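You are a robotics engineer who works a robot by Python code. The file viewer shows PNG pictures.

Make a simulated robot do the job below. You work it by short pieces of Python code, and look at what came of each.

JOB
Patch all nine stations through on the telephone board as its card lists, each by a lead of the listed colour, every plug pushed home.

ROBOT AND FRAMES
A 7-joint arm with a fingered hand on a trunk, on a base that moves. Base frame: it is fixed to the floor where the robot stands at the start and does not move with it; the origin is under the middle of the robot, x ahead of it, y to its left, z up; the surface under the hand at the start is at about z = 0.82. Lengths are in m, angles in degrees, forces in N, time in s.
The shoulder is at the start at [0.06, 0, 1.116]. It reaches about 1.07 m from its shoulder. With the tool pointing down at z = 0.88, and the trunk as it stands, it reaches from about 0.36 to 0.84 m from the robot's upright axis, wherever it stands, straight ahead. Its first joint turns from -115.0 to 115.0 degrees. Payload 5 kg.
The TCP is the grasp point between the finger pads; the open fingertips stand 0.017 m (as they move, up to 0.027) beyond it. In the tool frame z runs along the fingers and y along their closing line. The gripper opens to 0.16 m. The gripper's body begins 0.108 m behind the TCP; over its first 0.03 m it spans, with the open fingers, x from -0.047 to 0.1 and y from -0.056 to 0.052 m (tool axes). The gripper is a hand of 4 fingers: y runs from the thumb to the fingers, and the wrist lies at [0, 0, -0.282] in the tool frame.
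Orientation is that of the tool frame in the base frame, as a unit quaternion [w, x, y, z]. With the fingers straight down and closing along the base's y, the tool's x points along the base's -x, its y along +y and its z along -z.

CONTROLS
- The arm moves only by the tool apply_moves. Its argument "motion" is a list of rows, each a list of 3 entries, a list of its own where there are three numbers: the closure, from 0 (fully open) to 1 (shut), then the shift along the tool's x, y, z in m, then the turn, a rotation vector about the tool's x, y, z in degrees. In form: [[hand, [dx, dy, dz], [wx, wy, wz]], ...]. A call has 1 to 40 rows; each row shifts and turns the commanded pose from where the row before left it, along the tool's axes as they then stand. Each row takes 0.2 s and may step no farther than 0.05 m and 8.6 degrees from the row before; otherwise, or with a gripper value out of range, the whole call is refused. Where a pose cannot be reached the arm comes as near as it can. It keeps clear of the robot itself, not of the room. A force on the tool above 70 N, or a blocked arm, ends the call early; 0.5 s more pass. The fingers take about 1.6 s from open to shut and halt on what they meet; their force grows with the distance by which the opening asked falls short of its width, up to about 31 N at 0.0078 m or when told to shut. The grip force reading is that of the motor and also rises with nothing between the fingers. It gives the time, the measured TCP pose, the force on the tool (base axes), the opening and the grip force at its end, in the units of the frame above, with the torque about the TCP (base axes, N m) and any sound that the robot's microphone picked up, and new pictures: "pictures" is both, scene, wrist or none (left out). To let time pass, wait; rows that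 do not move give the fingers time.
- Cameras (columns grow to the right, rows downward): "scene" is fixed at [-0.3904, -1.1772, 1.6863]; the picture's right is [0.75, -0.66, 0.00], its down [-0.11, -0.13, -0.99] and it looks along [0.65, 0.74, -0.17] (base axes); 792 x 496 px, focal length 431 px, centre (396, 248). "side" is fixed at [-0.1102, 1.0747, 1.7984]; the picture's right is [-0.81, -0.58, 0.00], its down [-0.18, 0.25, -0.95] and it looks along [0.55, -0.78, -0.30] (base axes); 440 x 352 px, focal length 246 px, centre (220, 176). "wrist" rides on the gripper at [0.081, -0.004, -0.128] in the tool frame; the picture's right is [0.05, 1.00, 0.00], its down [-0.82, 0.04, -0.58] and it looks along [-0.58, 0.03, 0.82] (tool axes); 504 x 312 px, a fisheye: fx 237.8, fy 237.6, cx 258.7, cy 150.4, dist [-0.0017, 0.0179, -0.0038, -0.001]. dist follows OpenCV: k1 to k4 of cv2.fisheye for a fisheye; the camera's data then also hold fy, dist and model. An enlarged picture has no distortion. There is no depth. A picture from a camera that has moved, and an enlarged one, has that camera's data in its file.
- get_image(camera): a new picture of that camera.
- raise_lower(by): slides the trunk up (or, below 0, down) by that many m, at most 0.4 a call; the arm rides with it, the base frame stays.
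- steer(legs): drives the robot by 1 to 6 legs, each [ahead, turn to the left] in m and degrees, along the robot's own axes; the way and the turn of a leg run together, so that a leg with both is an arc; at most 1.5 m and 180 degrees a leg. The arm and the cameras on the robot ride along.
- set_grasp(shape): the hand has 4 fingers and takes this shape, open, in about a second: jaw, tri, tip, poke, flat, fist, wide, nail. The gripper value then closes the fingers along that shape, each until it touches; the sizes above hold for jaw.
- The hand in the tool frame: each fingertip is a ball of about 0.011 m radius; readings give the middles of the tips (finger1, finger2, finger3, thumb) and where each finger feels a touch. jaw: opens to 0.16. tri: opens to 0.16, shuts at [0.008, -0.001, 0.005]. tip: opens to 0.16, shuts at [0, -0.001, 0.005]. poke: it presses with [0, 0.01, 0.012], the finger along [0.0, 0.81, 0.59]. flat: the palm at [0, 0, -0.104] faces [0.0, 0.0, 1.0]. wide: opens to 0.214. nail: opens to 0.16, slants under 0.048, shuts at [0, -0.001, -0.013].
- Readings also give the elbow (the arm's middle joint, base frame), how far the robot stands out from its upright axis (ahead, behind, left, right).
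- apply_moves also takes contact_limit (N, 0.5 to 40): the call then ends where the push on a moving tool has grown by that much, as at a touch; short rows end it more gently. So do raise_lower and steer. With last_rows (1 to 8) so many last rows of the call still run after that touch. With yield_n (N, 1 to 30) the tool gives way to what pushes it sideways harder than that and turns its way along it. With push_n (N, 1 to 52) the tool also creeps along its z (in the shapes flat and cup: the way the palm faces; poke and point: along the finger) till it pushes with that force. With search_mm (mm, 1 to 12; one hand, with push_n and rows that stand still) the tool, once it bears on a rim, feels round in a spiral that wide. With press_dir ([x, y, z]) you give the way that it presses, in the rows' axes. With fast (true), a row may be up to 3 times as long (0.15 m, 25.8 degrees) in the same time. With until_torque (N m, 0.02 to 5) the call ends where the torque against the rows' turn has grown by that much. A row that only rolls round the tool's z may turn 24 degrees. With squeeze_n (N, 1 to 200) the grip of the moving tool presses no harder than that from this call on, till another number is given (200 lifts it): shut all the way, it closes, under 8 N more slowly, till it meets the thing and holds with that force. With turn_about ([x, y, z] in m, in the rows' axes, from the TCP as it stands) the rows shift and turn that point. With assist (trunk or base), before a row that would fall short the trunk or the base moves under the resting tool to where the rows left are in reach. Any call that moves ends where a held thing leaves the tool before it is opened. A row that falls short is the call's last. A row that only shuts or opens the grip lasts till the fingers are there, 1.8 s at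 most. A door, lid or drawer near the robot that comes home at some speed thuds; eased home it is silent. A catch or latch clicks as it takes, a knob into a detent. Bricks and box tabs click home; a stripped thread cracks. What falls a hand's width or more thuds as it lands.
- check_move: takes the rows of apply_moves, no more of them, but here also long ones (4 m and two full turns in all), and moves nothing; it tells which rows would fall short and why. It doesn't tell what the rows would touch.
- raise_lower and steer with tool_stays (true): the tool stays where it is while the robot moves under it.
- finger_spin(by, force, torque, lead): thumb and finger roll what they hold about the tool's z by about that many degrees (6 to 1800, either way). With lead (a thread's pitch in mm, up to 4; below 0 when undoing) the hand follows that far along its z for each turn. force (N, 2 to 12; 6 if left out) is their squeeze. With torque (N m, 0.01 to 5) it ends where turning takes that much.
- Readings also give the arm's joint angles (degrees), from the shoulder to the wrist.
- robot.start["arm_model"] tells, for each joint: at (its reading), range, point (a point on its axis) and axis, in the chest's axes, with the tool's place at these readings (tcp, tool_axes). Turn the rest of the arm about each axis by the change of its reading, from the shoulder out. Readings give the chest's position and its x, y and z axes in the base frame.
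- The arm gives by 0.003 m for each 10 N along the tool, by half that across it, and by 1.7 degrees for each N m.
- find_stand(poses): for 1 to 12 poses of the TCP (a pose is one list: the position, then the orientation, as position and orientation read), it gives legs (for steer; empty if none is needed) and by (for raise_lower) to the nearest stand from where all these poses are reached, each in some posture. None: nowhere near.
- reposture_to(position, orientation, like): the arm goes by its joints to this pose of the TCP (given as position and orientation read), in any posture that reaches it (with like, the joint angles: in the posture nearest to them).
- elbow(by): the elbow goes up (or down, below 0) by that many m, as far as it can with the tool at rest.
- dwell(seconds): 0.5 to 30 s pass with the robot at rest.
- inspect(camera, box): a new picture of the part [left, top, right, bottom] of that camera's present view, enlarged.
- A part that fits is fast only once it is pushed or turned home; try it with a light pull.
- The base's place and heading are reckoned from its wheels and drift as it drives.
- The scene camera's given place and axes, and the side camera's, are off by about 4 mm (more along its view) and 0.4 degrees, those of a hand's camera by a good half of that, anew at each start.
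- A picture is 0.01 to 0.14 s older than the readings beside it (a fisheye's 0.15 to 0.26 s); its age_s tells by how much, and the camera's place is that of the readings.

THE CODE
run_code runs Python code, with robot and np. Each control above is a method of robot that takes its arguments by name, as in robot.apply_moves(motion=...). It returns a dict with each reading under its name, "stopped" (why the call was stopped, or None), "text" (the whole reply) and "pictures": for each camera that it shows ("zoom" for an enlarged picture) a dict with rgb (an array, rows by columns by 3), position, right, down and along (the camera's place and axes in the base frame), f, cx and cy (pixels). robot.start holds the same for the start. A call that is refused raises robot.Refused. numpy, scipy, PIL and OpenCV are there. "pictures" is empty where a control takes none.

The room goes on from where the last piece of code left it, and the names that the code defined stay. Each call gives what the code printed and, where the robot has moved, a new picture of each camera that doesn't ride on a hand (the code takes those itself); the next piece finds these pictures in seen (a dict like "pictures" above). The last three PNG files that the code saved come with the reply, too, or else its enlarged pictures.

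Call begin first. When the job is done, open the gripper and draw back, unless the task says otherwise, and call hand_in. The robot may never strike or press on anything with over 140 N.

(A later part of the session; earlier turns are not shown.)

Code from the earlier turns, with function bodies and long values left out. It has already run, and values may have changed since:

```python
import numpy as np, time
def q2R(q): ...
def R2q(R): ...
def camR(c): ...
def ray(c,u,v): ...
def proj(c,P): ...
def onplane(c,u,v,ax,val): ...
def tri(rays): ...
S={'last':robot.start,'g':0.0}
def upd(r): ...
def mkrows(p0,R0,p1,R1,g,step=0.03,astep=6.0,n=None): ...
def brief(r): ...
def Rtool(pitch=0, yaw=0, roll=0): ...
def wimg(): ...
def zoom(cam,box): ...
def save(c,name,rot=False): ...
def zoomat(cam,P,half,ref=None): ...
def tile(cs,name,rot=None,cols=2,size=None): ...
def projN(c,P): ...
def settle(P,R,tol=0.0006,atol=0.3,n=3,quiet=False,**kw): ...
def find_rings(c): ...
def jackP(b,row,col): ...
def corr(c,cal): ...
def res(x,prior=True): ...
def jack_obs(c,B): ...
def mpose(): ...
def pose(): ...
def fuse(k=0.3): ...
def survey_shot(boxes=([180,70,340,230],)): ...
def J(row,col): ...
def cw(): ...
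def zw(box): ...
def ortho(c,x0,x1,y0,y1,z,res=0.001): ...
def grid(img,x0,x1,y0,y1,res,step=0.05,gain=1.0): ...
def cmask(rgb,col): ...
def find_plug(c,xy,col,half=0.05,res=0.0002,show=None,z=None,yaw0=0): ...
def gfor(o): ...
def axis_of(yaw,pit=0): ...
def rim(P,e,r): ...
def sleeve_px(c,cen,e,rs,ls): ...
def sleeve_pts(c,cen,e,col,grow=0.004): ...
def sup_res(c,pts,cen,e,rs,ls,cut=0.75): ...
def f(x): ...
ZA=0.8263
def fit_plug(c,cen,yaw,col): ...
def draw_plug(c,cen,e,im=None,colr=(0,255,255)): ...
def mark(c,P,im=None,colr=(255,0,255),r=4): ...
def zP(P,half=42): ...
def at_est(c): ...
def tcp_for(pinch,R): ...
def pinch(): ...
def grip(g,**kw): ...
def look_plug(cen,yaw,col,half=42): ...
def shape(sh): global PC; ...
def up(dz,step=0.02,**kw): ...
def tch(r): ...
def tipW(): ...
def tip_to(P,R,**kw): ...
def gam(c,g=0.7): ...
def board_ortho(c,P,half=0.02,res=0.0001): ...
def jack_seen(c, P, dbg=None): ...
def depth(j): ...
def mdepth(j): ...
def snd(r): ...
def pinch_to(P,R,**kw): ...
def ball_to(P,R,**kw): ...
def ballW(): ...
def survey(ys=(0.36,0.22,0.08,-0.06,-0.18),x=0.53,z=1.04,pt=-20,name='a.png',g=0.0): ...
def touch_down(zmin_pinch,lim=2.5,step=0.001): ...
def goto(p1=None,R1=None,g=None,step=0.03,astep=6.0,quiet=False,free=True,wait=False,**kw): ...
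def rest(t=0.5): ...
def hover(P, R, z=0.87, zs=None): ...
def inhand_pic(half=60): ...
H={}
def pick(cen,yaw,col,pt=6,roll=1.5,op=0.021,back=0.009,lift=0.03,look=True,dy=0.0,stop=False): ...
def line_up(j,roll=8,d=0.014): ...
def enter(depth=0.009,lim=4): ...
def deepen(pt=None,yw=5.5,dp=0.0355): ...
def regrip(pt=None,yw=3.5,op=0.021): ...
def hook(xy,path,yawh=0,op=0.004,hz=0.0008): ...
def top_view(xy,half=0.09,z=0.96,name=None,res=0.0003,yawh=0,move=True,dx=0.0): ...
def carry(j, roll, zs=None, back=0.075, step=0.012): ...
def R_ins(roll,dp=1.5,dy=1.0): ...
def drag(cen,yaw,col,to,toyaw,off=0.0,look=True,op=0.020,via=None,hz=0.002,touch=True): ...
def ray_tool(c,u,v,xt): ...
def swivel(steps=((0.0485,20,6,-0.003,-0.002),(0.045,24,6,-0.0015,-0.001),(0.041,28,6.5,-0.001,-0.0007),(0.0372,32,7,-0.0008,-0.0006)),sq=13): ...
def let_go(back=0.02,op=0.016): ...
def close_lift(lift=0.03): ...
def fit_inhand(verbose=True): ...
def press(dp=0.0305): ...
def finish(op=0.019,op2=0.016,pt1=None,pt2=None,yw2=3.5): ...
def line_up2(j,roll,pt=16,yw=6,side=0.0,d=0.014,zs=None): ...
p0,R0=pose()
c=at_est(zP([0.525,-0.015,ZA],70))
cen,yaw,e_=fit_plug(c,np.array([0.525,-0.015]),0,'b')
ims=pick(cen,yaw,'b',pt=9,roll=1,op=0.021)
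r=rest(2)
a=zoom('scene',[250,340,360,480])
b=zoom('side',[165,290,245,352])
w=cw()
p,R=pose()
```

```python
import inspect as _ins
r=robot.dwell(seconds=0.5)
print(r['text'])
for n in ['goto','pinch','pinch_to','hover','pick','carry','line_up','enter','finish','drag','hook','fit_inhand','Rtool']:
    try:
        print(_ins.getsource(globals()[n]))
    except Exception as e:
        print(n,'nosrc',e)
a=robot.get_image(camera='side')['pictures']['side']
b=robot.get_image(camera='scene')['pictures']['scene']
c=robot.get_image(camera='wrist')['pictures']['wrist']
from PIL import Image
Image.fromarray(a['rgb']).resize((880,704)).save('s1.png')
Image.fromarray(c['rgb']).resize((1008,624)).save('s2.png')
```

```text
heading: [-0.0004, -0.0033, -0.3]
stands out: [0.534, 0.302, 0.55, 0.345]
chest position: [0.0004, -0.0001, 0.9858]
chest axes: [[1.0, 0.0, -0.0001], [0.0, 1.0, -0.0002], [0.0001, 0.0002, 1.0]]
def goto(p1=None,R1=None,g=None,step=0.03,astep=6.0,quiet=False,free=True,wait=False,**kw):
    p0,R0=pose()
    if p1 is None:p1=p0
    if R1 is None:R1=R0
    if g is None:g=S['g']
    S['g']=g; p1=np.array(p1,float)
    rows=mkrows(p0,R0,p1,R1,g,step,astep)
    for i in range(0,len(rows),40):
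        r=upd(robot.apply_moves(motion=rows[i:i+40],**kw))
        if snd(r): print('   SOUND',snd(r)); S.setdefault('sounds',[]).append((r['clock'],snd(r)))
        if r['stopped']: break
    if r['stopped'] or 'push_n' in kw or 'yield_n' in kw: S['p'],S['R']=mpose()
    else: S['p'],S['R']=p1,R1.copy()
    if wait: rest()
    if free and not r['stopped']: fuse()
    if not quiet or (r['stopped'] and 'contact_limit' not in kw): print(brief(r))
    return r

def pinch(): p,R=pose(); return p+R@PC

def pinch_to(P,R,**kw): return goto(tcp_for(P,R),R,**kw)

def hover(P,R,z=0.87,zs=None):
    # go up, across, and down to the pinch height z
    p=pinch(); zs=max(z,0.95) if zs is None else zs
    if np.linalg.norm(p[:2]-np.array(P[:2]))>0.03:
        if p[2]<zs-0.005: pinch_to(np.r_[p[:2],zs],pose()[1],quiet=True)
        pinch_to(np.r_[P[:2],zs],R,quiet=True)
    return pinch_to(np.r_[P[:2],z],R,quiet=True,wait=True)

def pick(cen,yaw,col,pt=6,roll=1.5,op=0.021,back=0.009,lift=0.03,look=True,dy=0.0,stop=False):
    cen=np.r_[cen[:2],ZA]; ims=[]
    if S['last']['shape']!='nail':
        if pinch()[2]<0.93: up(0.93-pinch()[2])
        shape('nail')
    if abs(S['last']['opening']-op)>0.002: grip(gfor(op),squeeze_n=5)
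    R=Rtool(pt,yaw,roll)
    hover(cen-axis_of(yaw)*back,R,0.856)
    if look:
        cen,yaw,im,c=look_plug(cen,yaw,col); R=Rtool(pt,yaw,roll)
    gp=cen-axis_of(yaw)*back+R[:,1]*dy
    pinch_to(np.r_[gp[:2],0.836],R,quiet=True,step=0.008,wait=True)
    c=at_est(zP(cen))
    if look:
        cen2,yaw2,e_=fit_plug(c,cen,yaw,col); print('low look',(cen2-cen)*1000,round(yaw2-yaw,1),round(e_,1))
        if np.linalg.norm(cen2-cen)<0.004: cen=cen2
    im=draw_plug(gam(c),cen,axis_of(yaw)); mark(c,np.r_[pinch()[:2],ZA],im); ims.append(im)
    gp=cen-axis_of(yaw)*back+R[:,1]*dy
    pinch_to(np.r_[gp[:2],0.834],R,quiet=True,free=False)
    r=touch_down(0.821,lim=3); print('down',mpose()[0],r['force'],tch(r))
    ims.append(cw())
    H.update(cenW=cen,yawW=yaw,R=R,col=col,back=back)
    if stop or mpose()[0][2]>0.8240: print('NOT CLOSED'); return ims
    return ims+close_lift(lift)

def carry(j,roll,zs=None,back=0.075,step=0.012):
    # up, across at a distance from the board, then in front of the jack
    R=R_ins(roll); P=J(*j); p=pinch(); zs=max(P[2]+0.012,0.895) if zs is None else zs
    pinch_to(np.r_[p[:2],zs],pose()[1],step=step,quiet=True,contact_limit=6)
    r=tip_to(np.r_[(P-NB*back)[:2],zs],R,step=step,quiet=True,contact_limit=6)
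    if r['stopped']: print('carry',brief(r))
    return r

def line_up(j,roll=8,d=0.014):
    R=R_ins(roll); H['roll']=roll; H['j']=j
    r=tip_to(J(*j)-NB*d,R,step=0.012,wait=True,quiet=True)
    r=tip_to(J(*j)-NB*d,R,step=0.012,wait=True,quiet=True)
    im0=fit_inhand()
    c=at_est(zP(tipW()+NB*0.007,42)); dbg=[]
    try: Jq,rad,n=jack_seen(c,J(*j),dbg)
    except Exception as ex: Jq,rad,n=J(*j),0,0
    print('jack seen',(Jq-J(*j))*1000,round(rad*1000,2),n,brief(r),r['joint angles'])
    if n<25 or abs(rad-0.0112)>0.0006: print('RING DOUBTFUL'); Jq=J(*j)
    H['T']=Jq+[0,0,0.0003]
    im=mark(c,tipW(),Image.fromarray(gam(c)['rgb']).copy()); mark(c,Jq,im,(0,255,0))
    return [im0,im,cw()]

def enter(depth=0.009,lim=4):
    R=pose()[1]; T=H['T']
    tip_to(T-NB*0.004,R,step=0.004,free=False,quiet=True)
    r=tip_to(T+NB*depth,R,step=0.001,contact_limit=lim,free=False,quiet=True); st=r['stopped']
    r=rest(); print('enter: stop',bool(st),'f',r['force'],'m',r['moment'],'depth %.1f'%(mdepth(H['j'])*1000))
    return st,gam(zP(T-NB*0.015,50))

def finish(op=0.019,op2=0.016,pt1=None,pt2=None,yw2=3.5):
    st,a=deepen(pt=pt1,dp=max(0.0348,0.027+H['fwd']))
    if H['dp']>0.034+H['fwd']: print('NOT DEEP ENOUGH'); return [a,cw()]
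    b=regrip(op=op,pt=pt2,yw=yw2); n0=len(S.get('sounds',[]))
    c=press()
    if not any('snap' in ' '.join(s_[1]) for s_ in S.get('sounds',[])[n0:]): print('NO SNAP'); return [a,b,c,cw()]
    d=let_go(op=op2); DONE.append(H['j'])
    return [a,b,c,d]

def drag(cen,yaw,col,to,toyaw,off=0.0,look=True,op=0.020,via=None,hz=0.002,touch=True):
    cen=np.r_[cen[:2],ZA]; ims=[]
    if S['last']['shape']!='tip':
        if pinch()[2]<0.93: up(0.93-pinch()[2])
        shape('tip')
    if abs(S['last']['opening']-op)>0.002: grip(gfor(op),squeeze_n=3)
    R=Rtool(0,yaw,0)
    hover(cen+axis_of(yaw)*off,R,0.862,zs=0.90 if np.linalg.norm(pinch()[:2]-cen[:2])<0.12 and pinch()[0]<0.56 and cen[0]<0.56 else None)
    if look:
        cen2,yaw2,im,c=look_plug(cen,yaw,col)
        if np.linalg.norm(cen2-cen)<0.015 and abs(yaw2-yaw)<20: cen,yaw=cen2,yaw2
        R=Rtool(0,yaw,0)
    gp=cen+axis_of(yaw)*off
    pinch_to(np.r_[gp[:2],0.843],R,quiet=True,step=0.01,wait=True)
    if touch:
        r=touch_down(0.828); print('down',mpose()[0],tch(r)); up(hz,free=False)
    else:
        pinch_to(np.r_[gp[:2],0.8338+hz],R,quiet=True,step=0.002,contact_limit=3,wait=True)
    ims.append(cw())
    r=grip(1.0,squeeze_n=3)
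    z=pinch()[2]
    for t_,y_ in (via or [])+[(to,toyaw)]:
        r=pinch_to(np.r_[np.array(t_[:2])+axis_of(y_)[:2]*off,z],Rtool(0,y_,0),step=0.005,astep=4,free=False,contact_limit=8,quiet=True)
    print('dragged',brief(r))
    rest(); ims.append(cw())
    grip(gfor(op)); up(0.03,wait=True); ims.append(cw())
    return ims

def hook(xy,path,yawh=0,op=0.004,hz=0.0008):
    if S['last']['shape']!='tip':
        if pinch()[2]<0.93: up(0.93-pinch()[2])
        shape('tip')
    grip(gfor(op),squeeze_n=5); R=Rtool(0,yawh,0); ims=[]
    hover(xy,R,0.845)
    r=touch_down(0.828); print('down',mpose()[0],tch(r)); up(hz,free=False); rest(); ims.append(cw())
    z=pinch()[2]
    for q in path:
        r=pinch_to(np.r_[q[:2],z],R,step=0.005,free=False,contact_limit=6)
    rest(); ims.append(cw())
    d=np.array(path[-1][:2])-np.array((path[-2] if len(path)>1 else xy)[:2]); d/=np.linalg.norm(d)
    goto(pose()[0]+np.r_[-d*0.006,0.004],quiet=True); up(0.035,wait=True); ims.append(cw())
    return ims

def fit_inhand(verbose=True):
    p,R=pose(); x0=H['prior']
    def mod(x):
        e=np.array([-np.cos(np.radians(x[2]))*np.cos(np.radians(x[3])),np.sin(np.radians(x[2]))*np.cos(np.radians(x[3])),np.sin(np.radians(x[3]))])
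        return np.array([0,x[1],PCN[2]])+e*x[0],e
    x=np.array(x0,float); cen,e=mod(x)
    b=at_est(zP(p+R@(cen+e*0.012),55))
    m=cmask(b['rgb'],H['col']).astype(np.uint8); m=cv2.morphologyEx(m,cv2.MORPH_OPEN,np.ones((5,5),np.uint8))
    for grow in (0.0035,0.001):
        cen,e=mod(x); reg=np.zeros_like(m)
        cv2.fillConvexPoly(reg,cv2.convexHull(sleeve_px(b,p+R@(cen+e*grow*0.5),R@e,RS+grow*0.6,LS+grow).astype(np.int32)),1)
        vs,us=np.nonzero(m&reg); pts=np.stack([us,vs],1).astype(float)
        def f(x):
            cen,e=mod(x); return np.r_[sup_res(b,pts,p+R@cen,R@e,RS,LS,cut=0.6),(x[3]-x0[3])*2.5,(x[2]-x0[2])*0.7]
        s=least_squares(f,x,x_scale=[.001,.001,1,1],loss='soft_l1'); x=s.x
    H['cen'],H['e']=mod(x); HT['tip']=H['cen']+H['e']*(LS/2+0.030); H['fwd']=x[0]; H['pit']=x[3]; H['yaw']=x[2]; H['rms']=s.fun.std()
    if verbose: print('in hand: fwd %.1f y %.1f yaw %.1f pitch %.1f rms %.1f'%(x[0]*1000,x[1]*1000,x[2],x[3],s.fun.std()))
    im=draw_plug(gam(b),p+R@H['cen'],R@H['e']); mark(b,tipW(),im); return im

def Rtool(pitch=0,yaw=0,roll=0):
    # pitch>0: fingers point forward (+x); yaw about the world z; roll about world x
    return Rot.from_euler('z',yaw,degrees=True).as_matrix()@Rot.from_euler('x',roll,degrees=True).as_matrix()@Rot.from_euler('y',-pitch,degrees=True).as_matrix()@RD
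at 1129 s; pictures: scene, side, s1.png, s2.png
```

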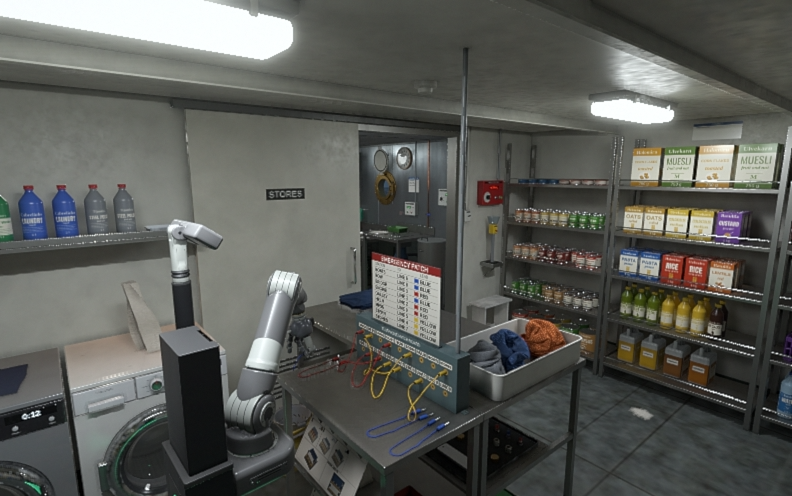

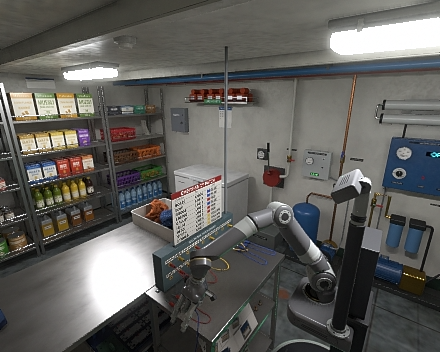

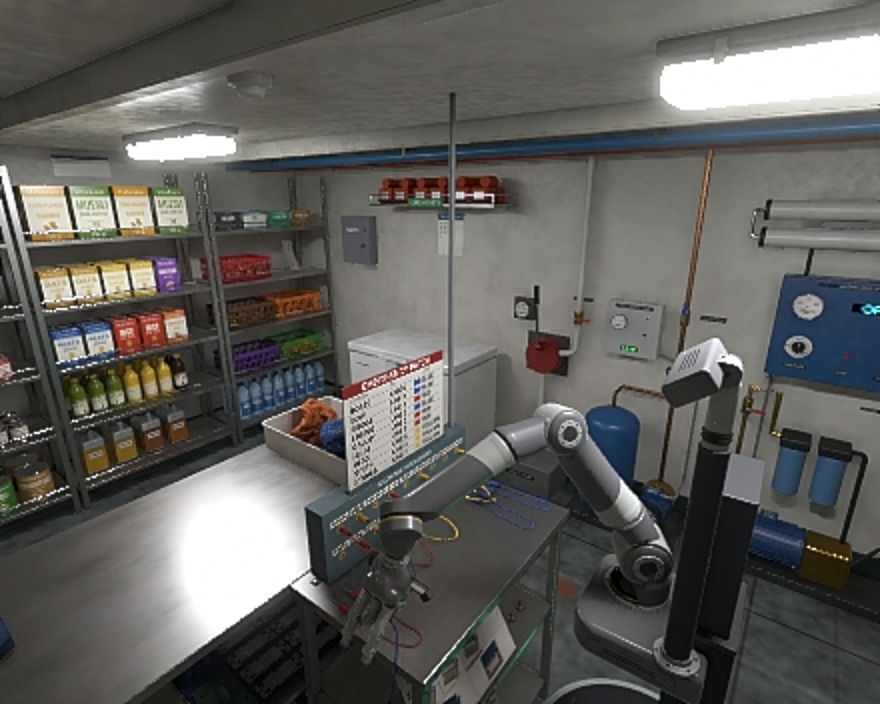

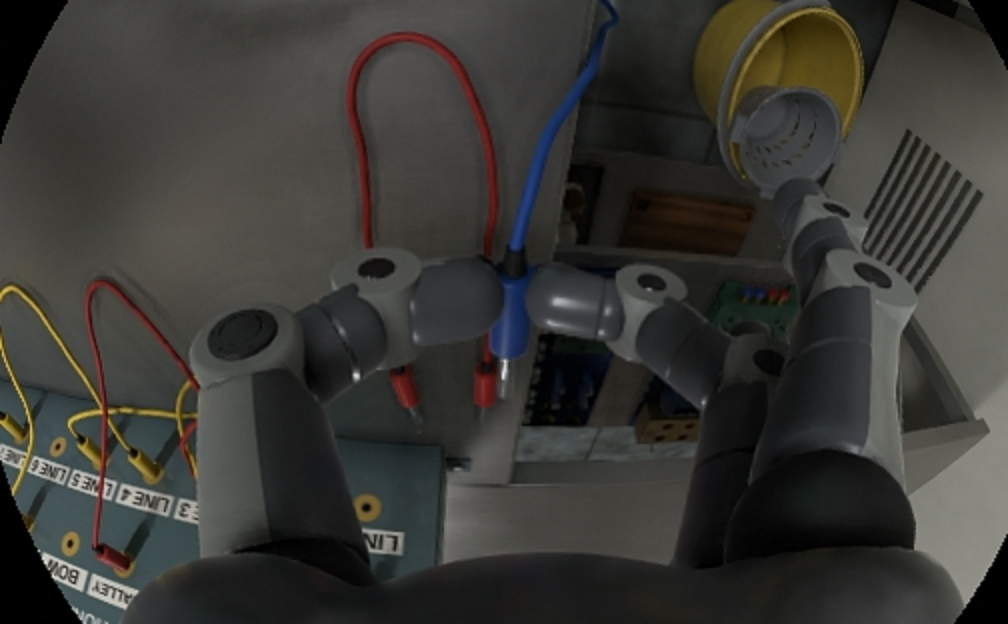

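```python
r=robot.dwell(seconds=0.5)
print({k:v for k,v in r.items() if k not in('text','pictures')})
z=robot.inspect(camera='side',box=[160,270,270,352])['pictures']['zoom']
Image.fromarray(gam(z)['rgb']).save('s1.png')
z2=robot.inspect(camera='wrist',box=[230,0,400,120])['pictures']['zoom']
Image.fromarray(gam(z2)['rgb']).save('s2.png')
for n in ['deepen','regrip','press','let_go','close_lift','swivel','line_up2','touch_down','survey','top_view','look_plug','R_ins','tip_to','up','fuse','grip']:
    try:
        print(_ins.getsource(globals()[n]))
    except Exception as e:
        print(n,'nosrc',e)
```

```text
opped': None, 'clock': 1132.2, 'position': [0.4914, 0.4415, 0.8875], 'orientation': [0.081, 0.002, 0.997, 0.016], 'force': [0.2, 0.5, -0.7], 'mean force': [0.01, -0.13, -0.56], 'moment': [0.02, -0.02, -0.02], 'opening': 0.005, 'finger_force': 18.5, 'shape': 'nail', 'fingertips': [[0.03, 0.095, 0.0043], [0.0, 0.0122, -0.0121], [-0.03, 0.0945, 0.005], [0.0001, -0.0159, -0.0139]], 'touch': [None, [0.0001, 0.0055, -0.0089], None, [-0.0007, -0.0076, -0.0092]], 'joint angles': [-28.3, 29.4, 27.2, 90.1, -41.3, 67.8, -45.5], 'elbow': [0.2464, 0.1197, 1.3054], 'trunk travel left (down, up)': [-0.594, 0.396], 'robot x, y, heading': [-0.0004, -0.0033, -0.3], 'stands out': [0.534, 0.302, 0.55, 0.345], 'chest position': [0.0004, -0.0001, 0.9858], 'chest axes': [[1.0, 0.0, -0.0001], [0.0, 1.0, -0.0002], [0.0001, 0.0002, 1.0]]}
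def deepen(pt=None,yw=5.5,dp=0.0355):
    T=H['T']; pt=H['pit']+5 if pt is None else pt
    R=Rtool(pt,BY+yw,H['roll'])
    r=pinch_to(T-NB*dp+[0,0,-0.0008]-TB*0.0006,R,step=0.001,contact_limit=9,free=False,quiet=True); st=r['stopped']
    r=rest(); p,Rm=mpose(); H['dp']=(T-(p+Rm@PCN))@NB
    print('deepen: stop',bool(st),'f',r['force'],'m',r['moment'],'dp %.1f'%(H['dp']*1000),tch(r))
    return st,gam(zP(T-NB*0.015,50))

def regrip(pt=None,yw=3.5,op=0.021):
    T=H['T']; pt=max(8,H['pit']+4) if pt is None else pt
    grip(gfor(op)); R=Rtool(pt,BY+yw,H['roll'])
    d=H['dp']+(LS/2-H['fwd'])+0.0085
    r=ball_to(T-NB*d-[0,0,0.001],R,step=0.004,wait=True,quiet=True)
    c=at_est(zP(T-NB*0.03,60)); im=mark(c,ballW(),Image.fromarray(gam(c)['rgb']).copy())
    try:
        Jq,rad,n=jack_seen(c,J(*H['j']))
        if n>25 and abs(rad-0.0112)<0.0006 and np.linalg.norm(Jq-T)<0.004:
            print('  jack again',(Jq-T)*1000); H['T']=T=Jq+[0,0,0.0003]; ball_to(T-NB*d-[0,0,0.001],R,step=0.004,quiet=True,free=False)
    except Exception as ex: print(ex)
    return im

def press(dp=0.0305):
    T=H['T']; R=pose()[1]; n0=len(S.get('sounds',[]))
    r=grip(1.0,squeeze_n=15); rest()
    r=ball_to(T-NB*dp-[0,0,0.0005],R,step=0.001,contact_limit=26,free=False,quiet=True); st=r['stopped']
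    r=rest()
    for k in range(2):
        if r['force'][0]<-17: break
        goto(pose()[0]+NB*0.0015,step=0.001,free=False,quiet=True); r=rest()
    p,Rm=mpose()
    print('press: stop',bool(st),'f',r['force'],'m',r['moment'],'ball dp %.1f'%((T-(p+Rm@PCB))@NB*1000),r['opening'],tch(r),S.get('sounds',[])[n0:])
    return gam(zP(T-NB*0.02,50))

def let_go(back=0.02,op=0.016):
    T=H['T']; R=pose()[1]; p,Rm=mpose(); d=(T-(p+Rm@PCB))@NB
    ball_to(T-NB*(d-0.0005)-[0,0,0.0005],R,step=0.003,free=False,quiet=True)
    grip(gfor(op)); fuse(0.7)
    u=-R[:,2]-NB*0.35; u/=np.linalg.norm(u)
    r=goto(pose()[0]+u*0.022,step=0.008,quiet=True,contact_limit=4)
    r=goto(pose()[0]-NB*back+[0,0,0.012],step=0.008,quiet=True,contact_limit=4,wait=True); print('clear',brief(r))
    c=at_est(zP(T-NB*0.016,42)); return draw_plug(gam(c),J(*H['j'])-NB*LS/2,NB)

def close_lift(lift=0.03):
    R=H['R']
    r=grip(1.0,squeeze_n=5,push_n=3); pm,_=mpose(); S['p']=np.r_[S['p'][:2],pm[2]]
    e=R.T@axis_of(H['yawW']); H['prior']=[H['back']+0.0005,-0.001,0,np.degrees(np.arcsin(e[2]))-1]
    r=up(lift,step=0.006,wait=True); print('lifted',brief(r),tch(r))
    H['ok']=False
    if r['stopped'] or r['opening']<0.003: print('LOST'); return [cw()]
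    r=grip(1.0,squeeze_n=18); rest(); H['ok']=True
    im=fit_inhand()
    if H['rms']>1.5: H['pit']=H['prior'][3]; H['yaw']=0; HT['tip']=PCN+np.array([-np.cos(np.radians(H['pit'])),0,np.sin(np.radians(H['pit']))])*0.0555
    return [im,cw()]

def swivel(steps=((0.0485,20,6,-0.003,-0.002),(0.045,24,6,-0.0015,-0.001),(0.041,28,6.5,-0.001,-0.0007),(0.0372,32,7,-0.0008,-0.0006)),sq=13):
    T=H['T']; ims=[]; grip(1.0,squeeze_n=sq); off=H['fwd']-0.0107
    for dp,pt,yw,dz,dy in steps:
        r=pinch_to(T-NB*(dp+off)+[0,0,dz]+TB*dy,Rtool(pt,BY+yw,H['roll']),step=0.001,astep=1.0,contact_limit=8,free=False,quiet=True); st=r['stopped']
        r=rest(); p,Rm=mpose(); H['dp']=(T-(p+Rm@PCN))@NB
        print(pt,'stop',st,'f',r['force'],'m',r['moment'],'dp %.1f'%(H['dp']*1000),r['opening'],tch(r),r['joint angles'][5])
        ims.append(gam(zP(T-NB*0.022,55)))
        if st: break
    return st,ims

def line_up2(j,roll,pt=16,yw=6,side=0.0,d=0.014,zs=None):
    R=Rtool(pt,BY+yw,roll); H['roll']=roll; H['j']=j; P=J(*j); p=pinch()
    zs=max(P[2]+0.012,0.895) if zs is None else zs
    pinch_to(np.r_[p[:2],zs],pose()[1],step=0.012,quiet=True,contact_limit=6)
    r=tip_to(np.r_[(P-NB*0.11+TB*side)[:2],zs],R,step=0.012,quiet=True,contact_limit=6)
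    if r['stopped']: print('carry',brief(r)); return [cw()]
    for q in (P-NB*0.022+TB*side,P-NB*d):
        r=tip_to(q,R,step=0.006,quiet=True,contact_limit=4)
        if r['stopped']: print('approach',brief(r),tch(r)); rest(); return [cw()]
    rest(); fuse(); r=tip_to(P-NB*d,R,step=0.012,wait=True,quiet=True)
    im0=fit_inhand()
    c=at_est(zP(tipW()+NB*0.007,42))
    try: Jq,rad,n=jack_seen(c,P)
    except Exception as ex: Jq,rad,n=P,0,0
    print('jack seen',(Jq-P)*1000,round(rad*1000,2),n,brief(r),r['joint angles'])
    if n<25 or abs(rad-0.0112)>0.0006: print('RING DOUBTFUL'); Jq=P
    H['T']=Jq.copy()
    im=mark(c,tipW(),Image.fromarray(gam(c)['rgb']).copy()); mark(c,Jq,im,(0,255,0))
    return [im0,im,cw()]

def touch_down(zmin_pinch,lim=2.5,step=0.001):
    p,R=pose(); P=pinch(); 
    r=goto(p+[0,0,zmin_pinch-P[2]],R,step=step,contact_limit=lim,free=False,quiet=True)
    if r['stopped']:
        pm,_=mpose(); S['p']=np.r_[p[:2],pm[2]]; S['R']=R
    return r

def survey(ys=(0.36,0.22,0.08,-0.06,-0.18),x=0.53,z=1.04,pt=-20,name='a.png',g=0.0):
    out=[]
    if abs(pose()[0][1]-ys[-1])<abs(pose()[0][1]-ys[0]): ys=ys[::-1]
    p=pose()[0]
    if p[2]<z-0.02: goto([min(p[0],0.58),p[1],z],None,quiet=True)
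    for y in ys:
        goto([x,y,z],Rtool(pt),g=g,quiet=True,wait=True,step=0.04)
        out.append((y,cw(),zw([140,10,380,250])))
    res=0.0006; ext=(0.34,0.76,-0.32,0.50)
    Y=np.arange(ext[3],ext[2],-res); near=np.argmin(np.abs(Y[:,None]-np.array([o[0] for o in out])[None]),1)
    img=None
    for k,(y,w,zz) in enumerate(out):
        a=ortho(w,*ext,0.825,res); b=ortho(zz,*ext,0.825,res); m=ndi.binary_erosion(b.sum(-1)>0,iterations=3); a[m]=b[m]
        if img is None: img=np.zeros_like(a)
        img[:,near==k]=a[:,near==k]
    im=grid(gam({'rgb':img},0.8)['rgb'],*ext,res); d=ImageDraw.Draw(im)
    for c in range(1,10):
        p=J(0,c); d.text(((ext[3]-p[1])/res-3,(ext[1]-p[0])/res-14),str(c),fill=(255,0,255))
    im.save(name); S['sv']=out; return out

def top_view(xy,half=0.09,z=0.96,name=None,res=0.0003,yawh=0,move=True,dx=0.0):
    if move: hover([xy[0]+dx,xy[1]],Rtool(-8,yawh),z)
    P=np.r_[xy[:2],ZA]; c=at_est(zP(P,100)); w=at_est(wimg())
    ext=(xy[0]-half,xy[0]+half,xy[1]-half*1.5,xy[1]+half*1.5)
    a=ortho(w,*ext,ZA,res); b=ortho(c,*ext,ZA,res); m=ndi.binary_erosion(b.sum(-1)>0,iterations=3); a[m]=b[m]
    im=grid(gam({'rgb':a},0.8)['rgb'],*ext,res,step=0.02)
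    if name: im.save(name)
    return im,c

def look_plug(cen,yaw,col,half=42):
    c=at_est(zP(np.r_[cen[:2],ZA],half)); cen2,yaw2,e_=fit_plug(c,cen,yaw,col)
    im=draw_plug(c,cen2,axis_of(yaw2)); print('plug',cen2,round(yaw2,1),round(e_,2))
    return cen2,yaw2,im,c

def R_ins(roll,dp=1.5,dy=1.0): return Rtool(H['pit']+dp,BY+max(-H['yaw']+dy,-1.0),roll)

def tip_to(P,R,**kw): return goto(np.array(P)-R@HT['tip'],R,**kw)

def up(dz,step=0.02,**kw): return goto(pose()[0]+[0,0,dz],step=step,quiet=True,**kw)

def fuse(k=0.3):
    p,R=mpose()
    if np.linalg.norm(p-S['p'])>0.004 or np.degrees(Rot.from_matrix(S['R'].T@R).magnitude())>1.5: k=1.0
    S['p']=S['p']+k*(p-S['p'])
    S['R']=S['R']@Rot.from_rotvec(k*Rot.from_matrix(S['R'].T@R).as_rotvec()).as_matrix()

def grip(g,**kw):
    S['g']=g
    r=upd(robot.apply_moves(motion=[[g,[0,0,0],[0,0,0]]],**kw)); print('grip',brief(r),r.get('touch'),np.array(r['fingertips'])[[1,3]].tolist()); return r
at 1133 s; pictures: scene, side, s1.png, s2.png
```

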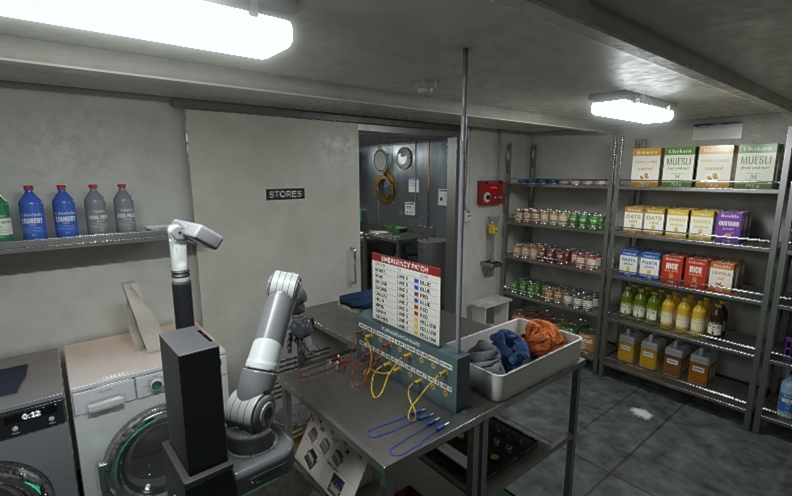

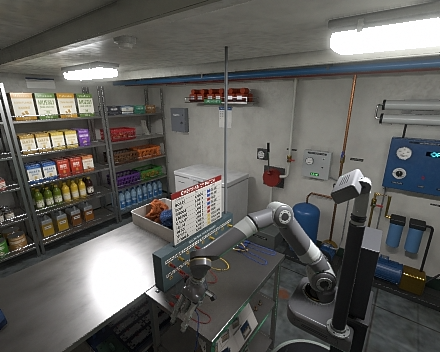

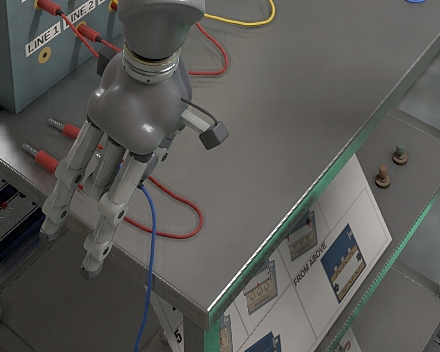

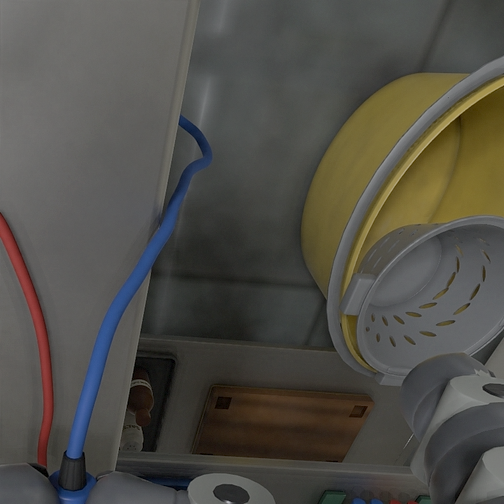

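```python
p,R=pose(); print(p,mpose()[0])
r=goto(p+[0,0.075,0.01],R,step=0.006,contact_limit=4); rest(); robot.dwell(seconds=1.5)
w=cw()
z2=robot.inspect(camera='wrist',box=[190,0,360,140])['pictures']['zoom']
z=robot.inspect(camera='side',box=[140,270,250,352])['pictures']['zoom']
Image.fromarray(gam(z)['rgb']).save('s1.png')
Image.fromarray(gam(z2)['rgb']).save('s2.png')
print(type(w))
```

```text
[0.4911 0.4414 0.8887] [0.4914 0.4415 0.8875]
p=[0.4913 0.5169 0.9016] f=[-0.5 -0.7 -0.8] open=0.0050 ff=17.7 stop=None
<class 'dict'>
at 1141 s; pictures: scene, side, s1.png, s2.png
```

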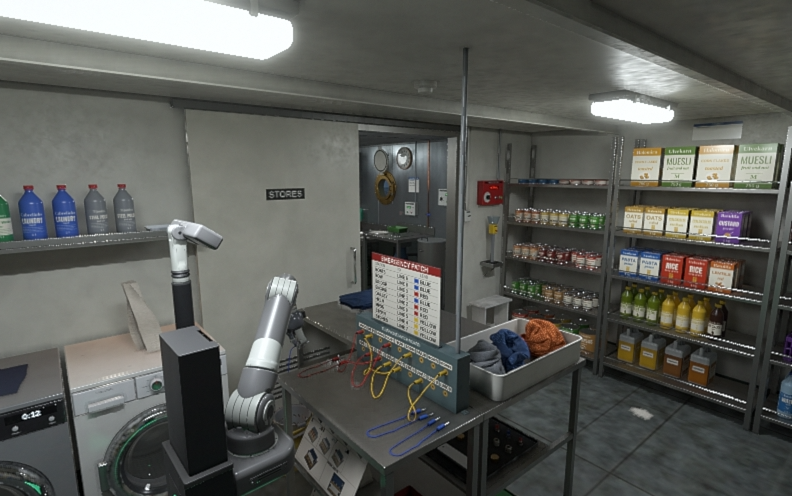

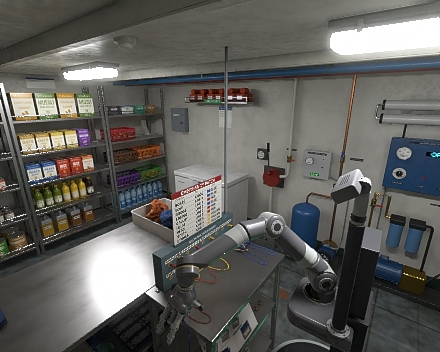

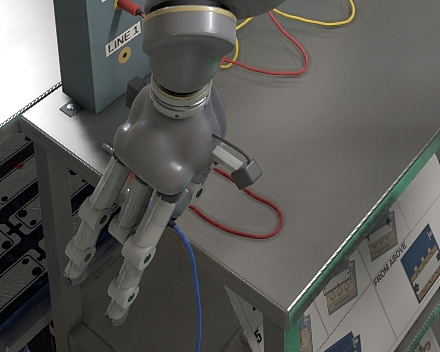

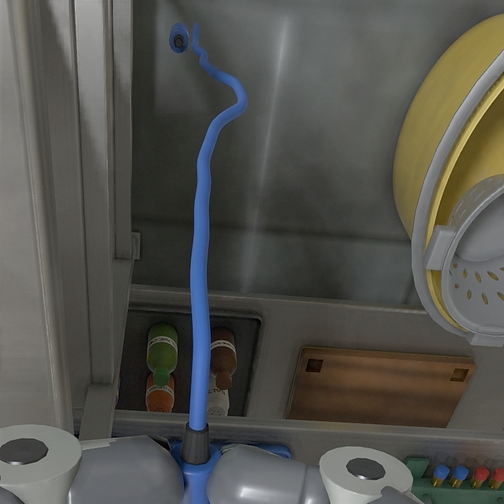

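```python
ims=[]
for k in range(4):
    z2=robot.inspect(camera='wrist',box=[232,0,282,50])['pictures']['zoom']
    ims.append(gam(z2)); robot.dwell(seconds=0.5)
tile(ims,'a.png',cols=2)
```

```text
at 1145 s; pictures: scene, side, a.png
```

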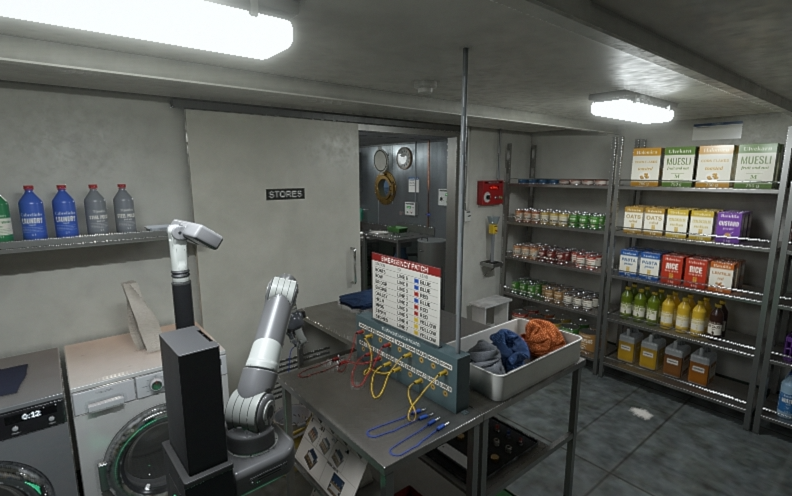

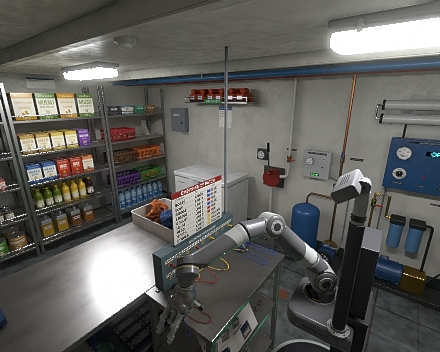

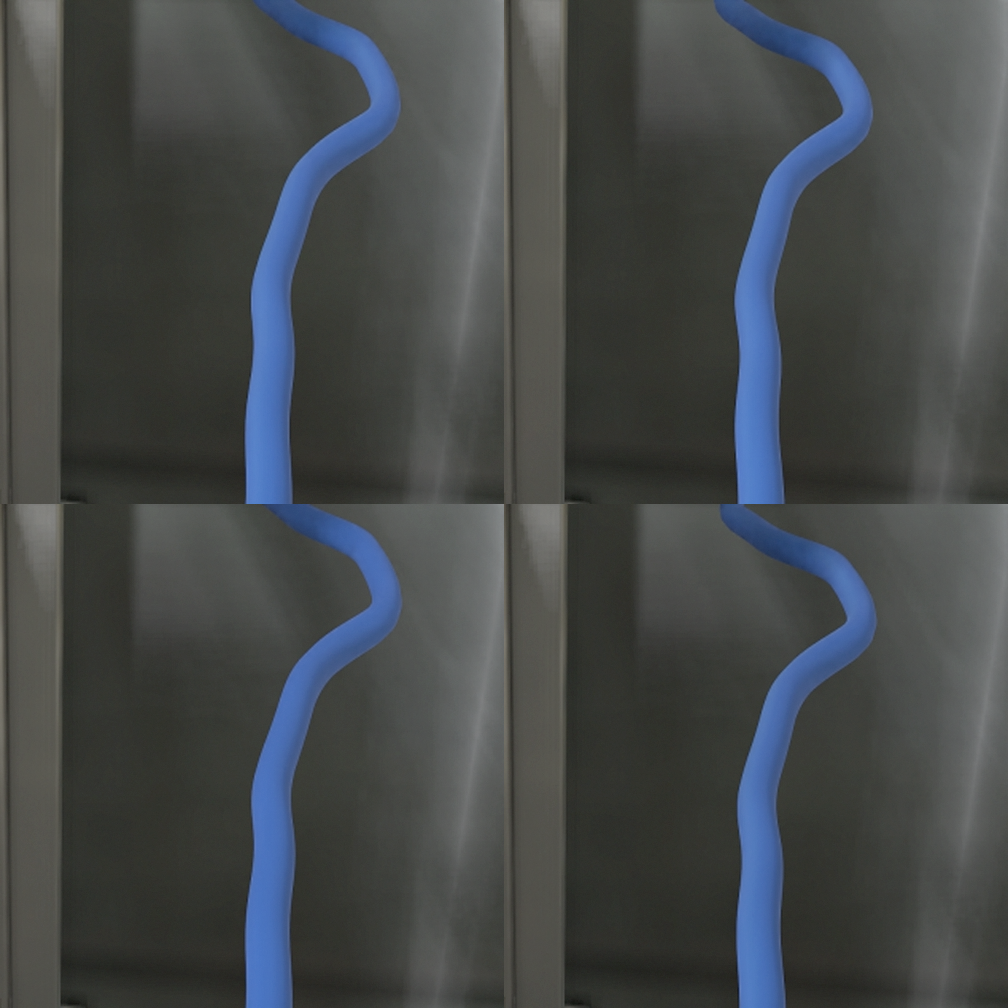

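```python
ims=[]
for k in range(4):
    z2=robot.inspect(camera='wrist',box=[205,0,305,30])['pictures']['zoom']
    ims.append(gam(z2)); robot.dwell(seconds=0.5)
tile(ims,'a.png',cols=2)
```

```text
at 1150 s; pictures: scene, side, a.png
```

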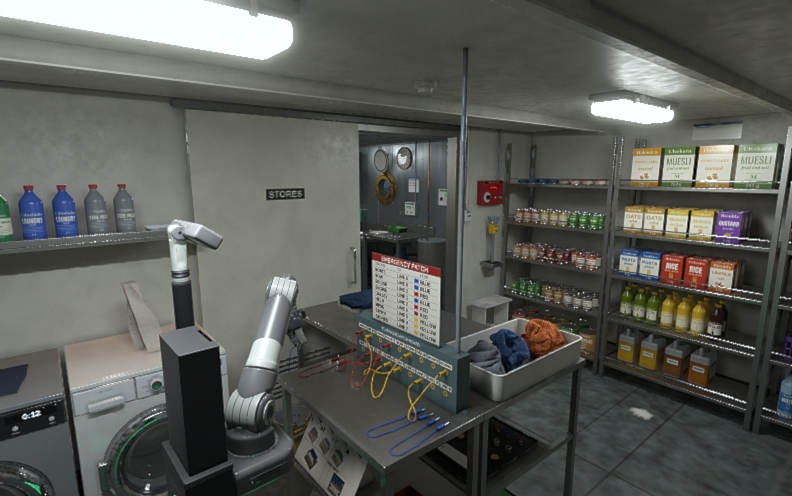

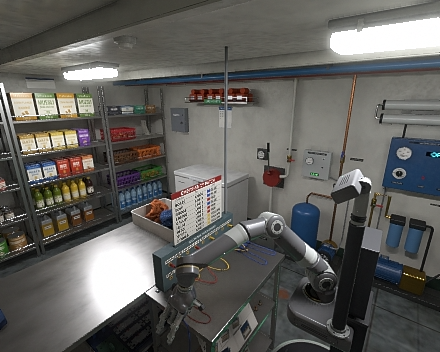

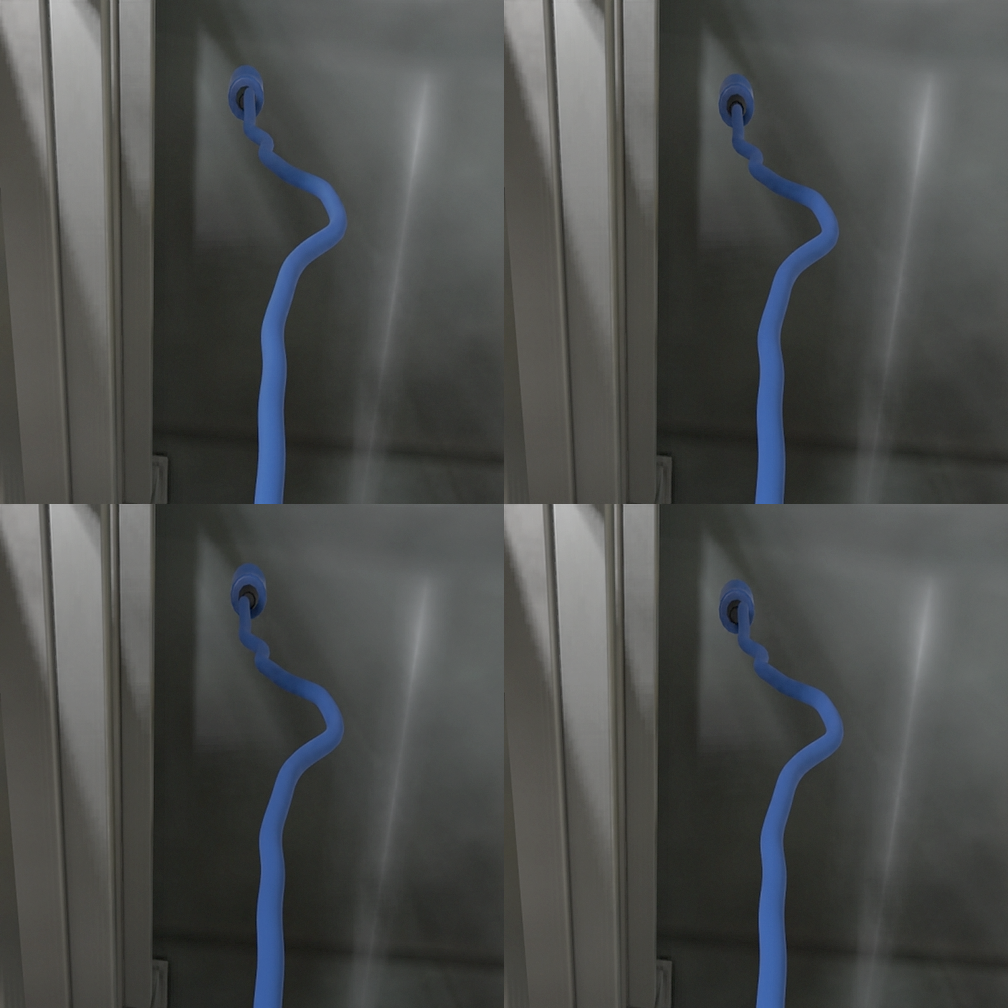

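```python
r=upd(robot.raise_lower(by=0.36,contact_limit=5)); print(brief(r),r['chest position'],r['elbow'],snd(r)); S['p'],S['R']=mpose()
r=goto(pose()[0]+[0,0,0.07],step=0.006,contact_limit=4); robot.dwell(seconds=1.5)
z=robot.inspect(camera='side',box=[120,200,272,352])['pictures']['zoom']
Image.fromarray(gam(z)['rgb']).resize((880,704)).save('s1.png')
z=robot.inspect(camera='scene',box=[220,200,460,400])['pictures']['zoom']
Image.fromarray(gam(z)['rgb']).save('s2.png')
```

```text
p=[0.4921 0.5172 1.2611] f=[-0.5 -0.4 -0.1] open=0.0049 ff=17.8 stop=None [0.0004, 0.0009, 1.342] [0.2619, 0.1689, 1.6287] []
p=[0.4914 0.5181 1.332 ] f=[ 0.3 -0.2 -0.7] open=0.0049 ff=18.3 stop=None
at 1179 s; pictures: scene, side, s1.png, s2.png
```

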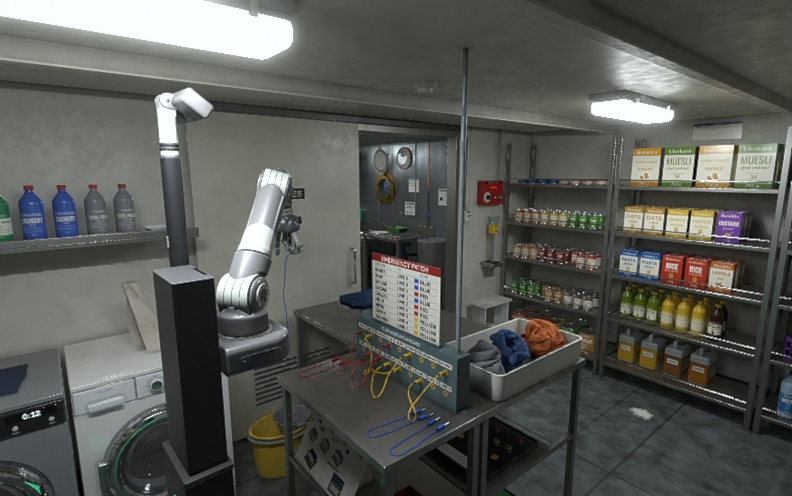

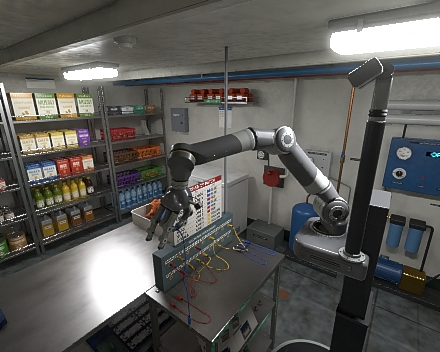

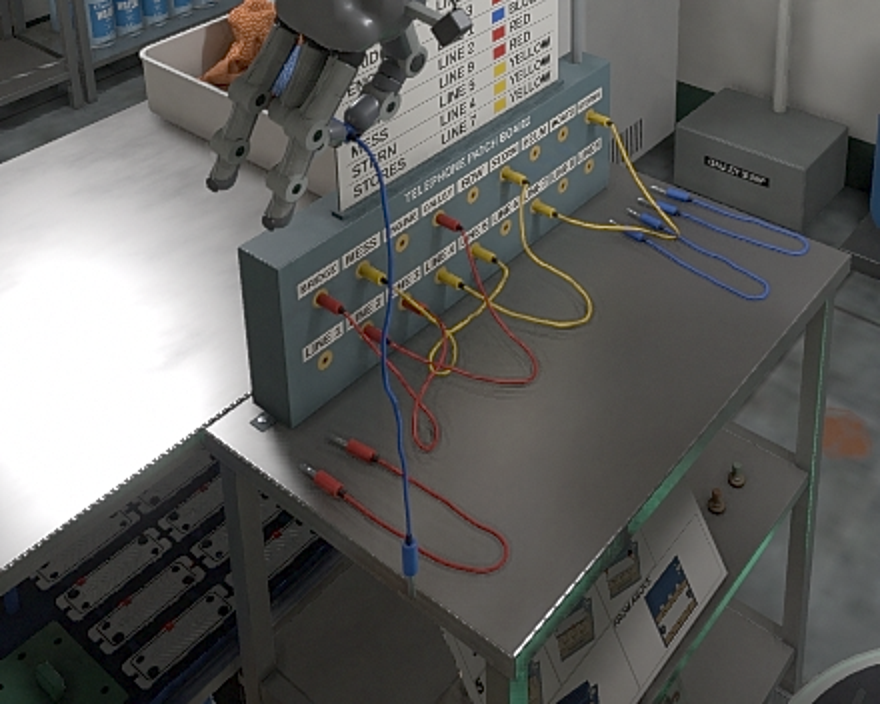

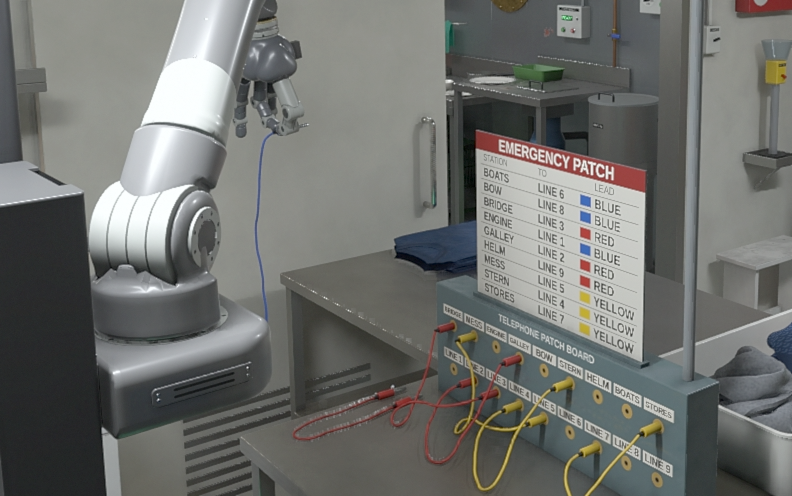

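```python
z=robot.inspect(camera='side',box=[120,200,272,352])['pictures']['zoom']
print(z['rgb'].shape,z['f'],z['cx'],z['cy'])
def ray(c,u,v):
    d=np.array(c['along'])+np.array(c['right'])*(u-c['cx'])/c['f']+np.array(c['down'])*(v-c['cy'])/c['f']; return np.array(c['position']),d/np.linalg.norm(d)
h,w_=z['rgb'].shape[:2]
o,d=ray(z,412*w_/880,597*h/704)
for y in (0.50,0.52): print(o+d*(y-o[1])/d[1])
r=goto(pose()[0]+[0,0,0.025],step=0.005,contact_limit=4)
r=goto([0.53,0.12,pose()[0][2]],step=0.005,contact_limit=4); robot.dwell(seconds=2)
z=robot.inspect(camera='side',box=[160,190,300,330])['pictures']['zoom']
Image.fromarray(gam(z)['rgb']).resize((880,704)).save('s1.png')
z2=robot.inspect(camera='scene',box=[260,220,500,440])['pictures']['zoom']
Image.fromarray(gam(z2)['rgb']).save('s2.png')
```

```text
(352, 440, 3) 568.5 275.6 -55.6
[0.4566 0.5    0.8649]
[0.4369 0.52   0.8974]
p=[0.4908 0.5176 1.3562] f=[ 1.2 -0.2 -1.3] open=0.0049 ff=18.0 stop=None
p=[0.5281 0.1169 1.3577] f=[ 0.3 -0.3 -1. ] open=0.0048 ff=18.2 stop=None
at 1199 s; pictures: scene, side, s1.png, s2.png
```

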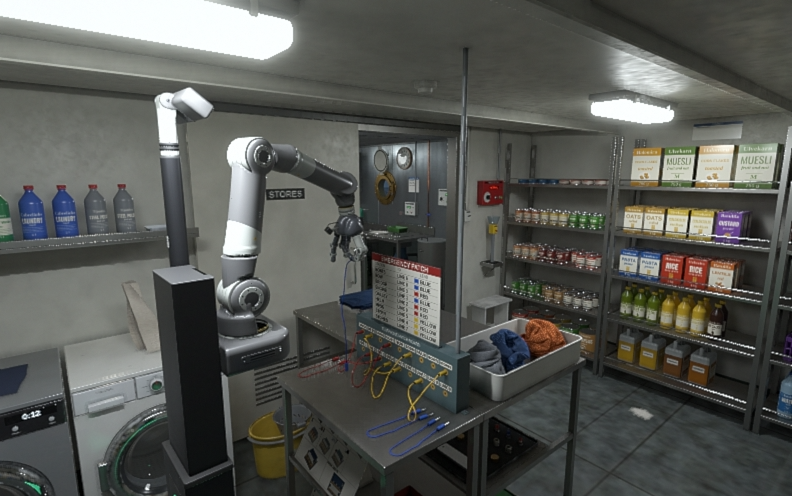

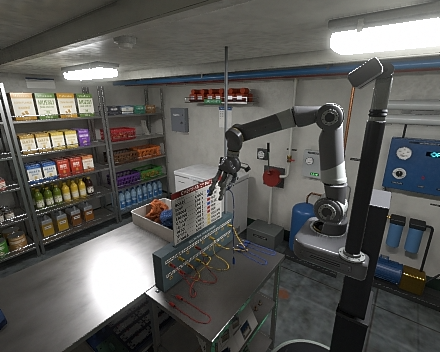

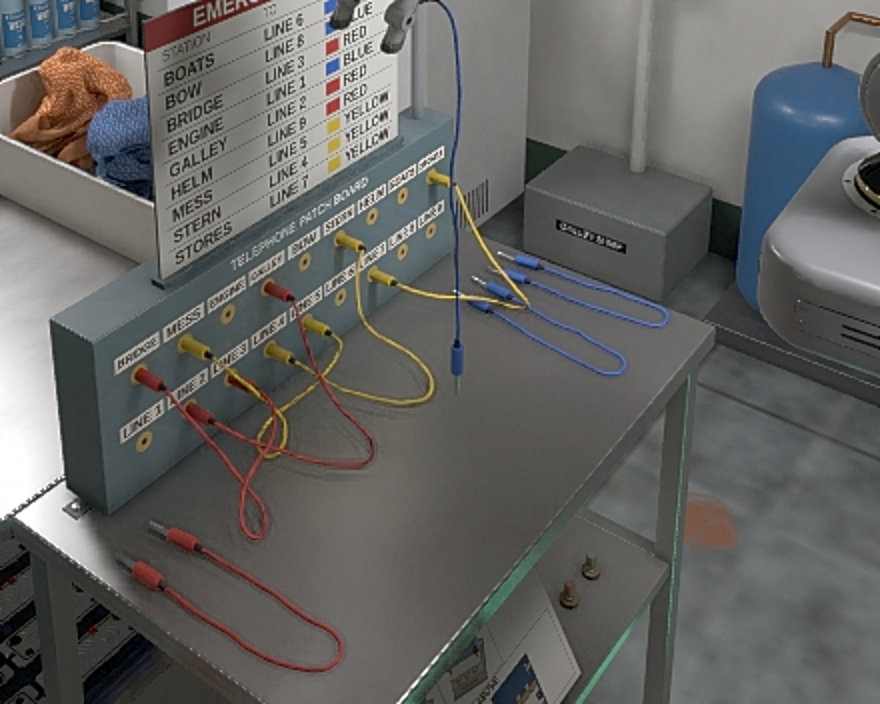

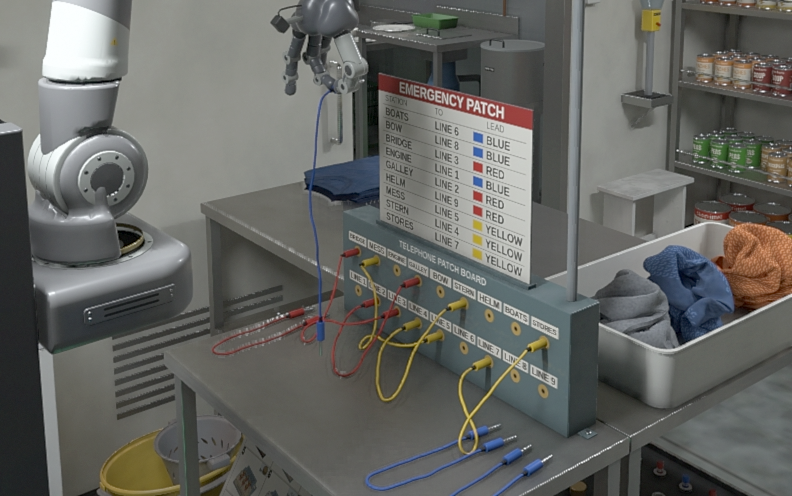

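```python
def tri(rays):
    A=np.zeros((3,3));b=np.zeros(3)
    for o,d in rays:
        M=np.eye(3)-np.outer(d,d);A+=M;b+=M@o
    return np.linalg.solve(A,b)
h,w_=z['rgb'].shape[:2]
tp=tri([ray(z,459*w_/880,393*h/704),ray(z2,321,357)]); print(tp,z2['rgb'].shape)
p=pose()[0]; off=tp-p; print(off)
r=goto(np.array([0.475,0.10,0.828])-off,step=0.005,contact_limit=4); robot.dwell(seconds=2)
def two(name='a.png',sb=[180,235,280,315],cb=[300,340,420,440]):
    z=robot.inspect(camera='side',box=sb)['pictures']['zoom']; z2=robot.inspect(camera='scene',box=cb)['pictures']['zoom']
    A=Image.fromarray(gam(z)['rgb']).resize((880,704)); B=Image.fromarray(gam(z2)['rgb'])
    im=Image.new('RGB',(880+B.size[0],704)); im.paste(A,(0,0)); im.paste(B,(880,0)); im.save(name); return z,z2
z,z2=two()
```

```text
[0.4831 0.1157 0.9158] (496, 792, 3)
[-0.0463 -0.0034 -0.441 ]
p=[0.5215 0.1015 1.2703] f=[-0.2  1.1 -1.3] open=0.0048 ff=18.3 stop=None
at 1206 s; pictures: scene, side, a.png
```

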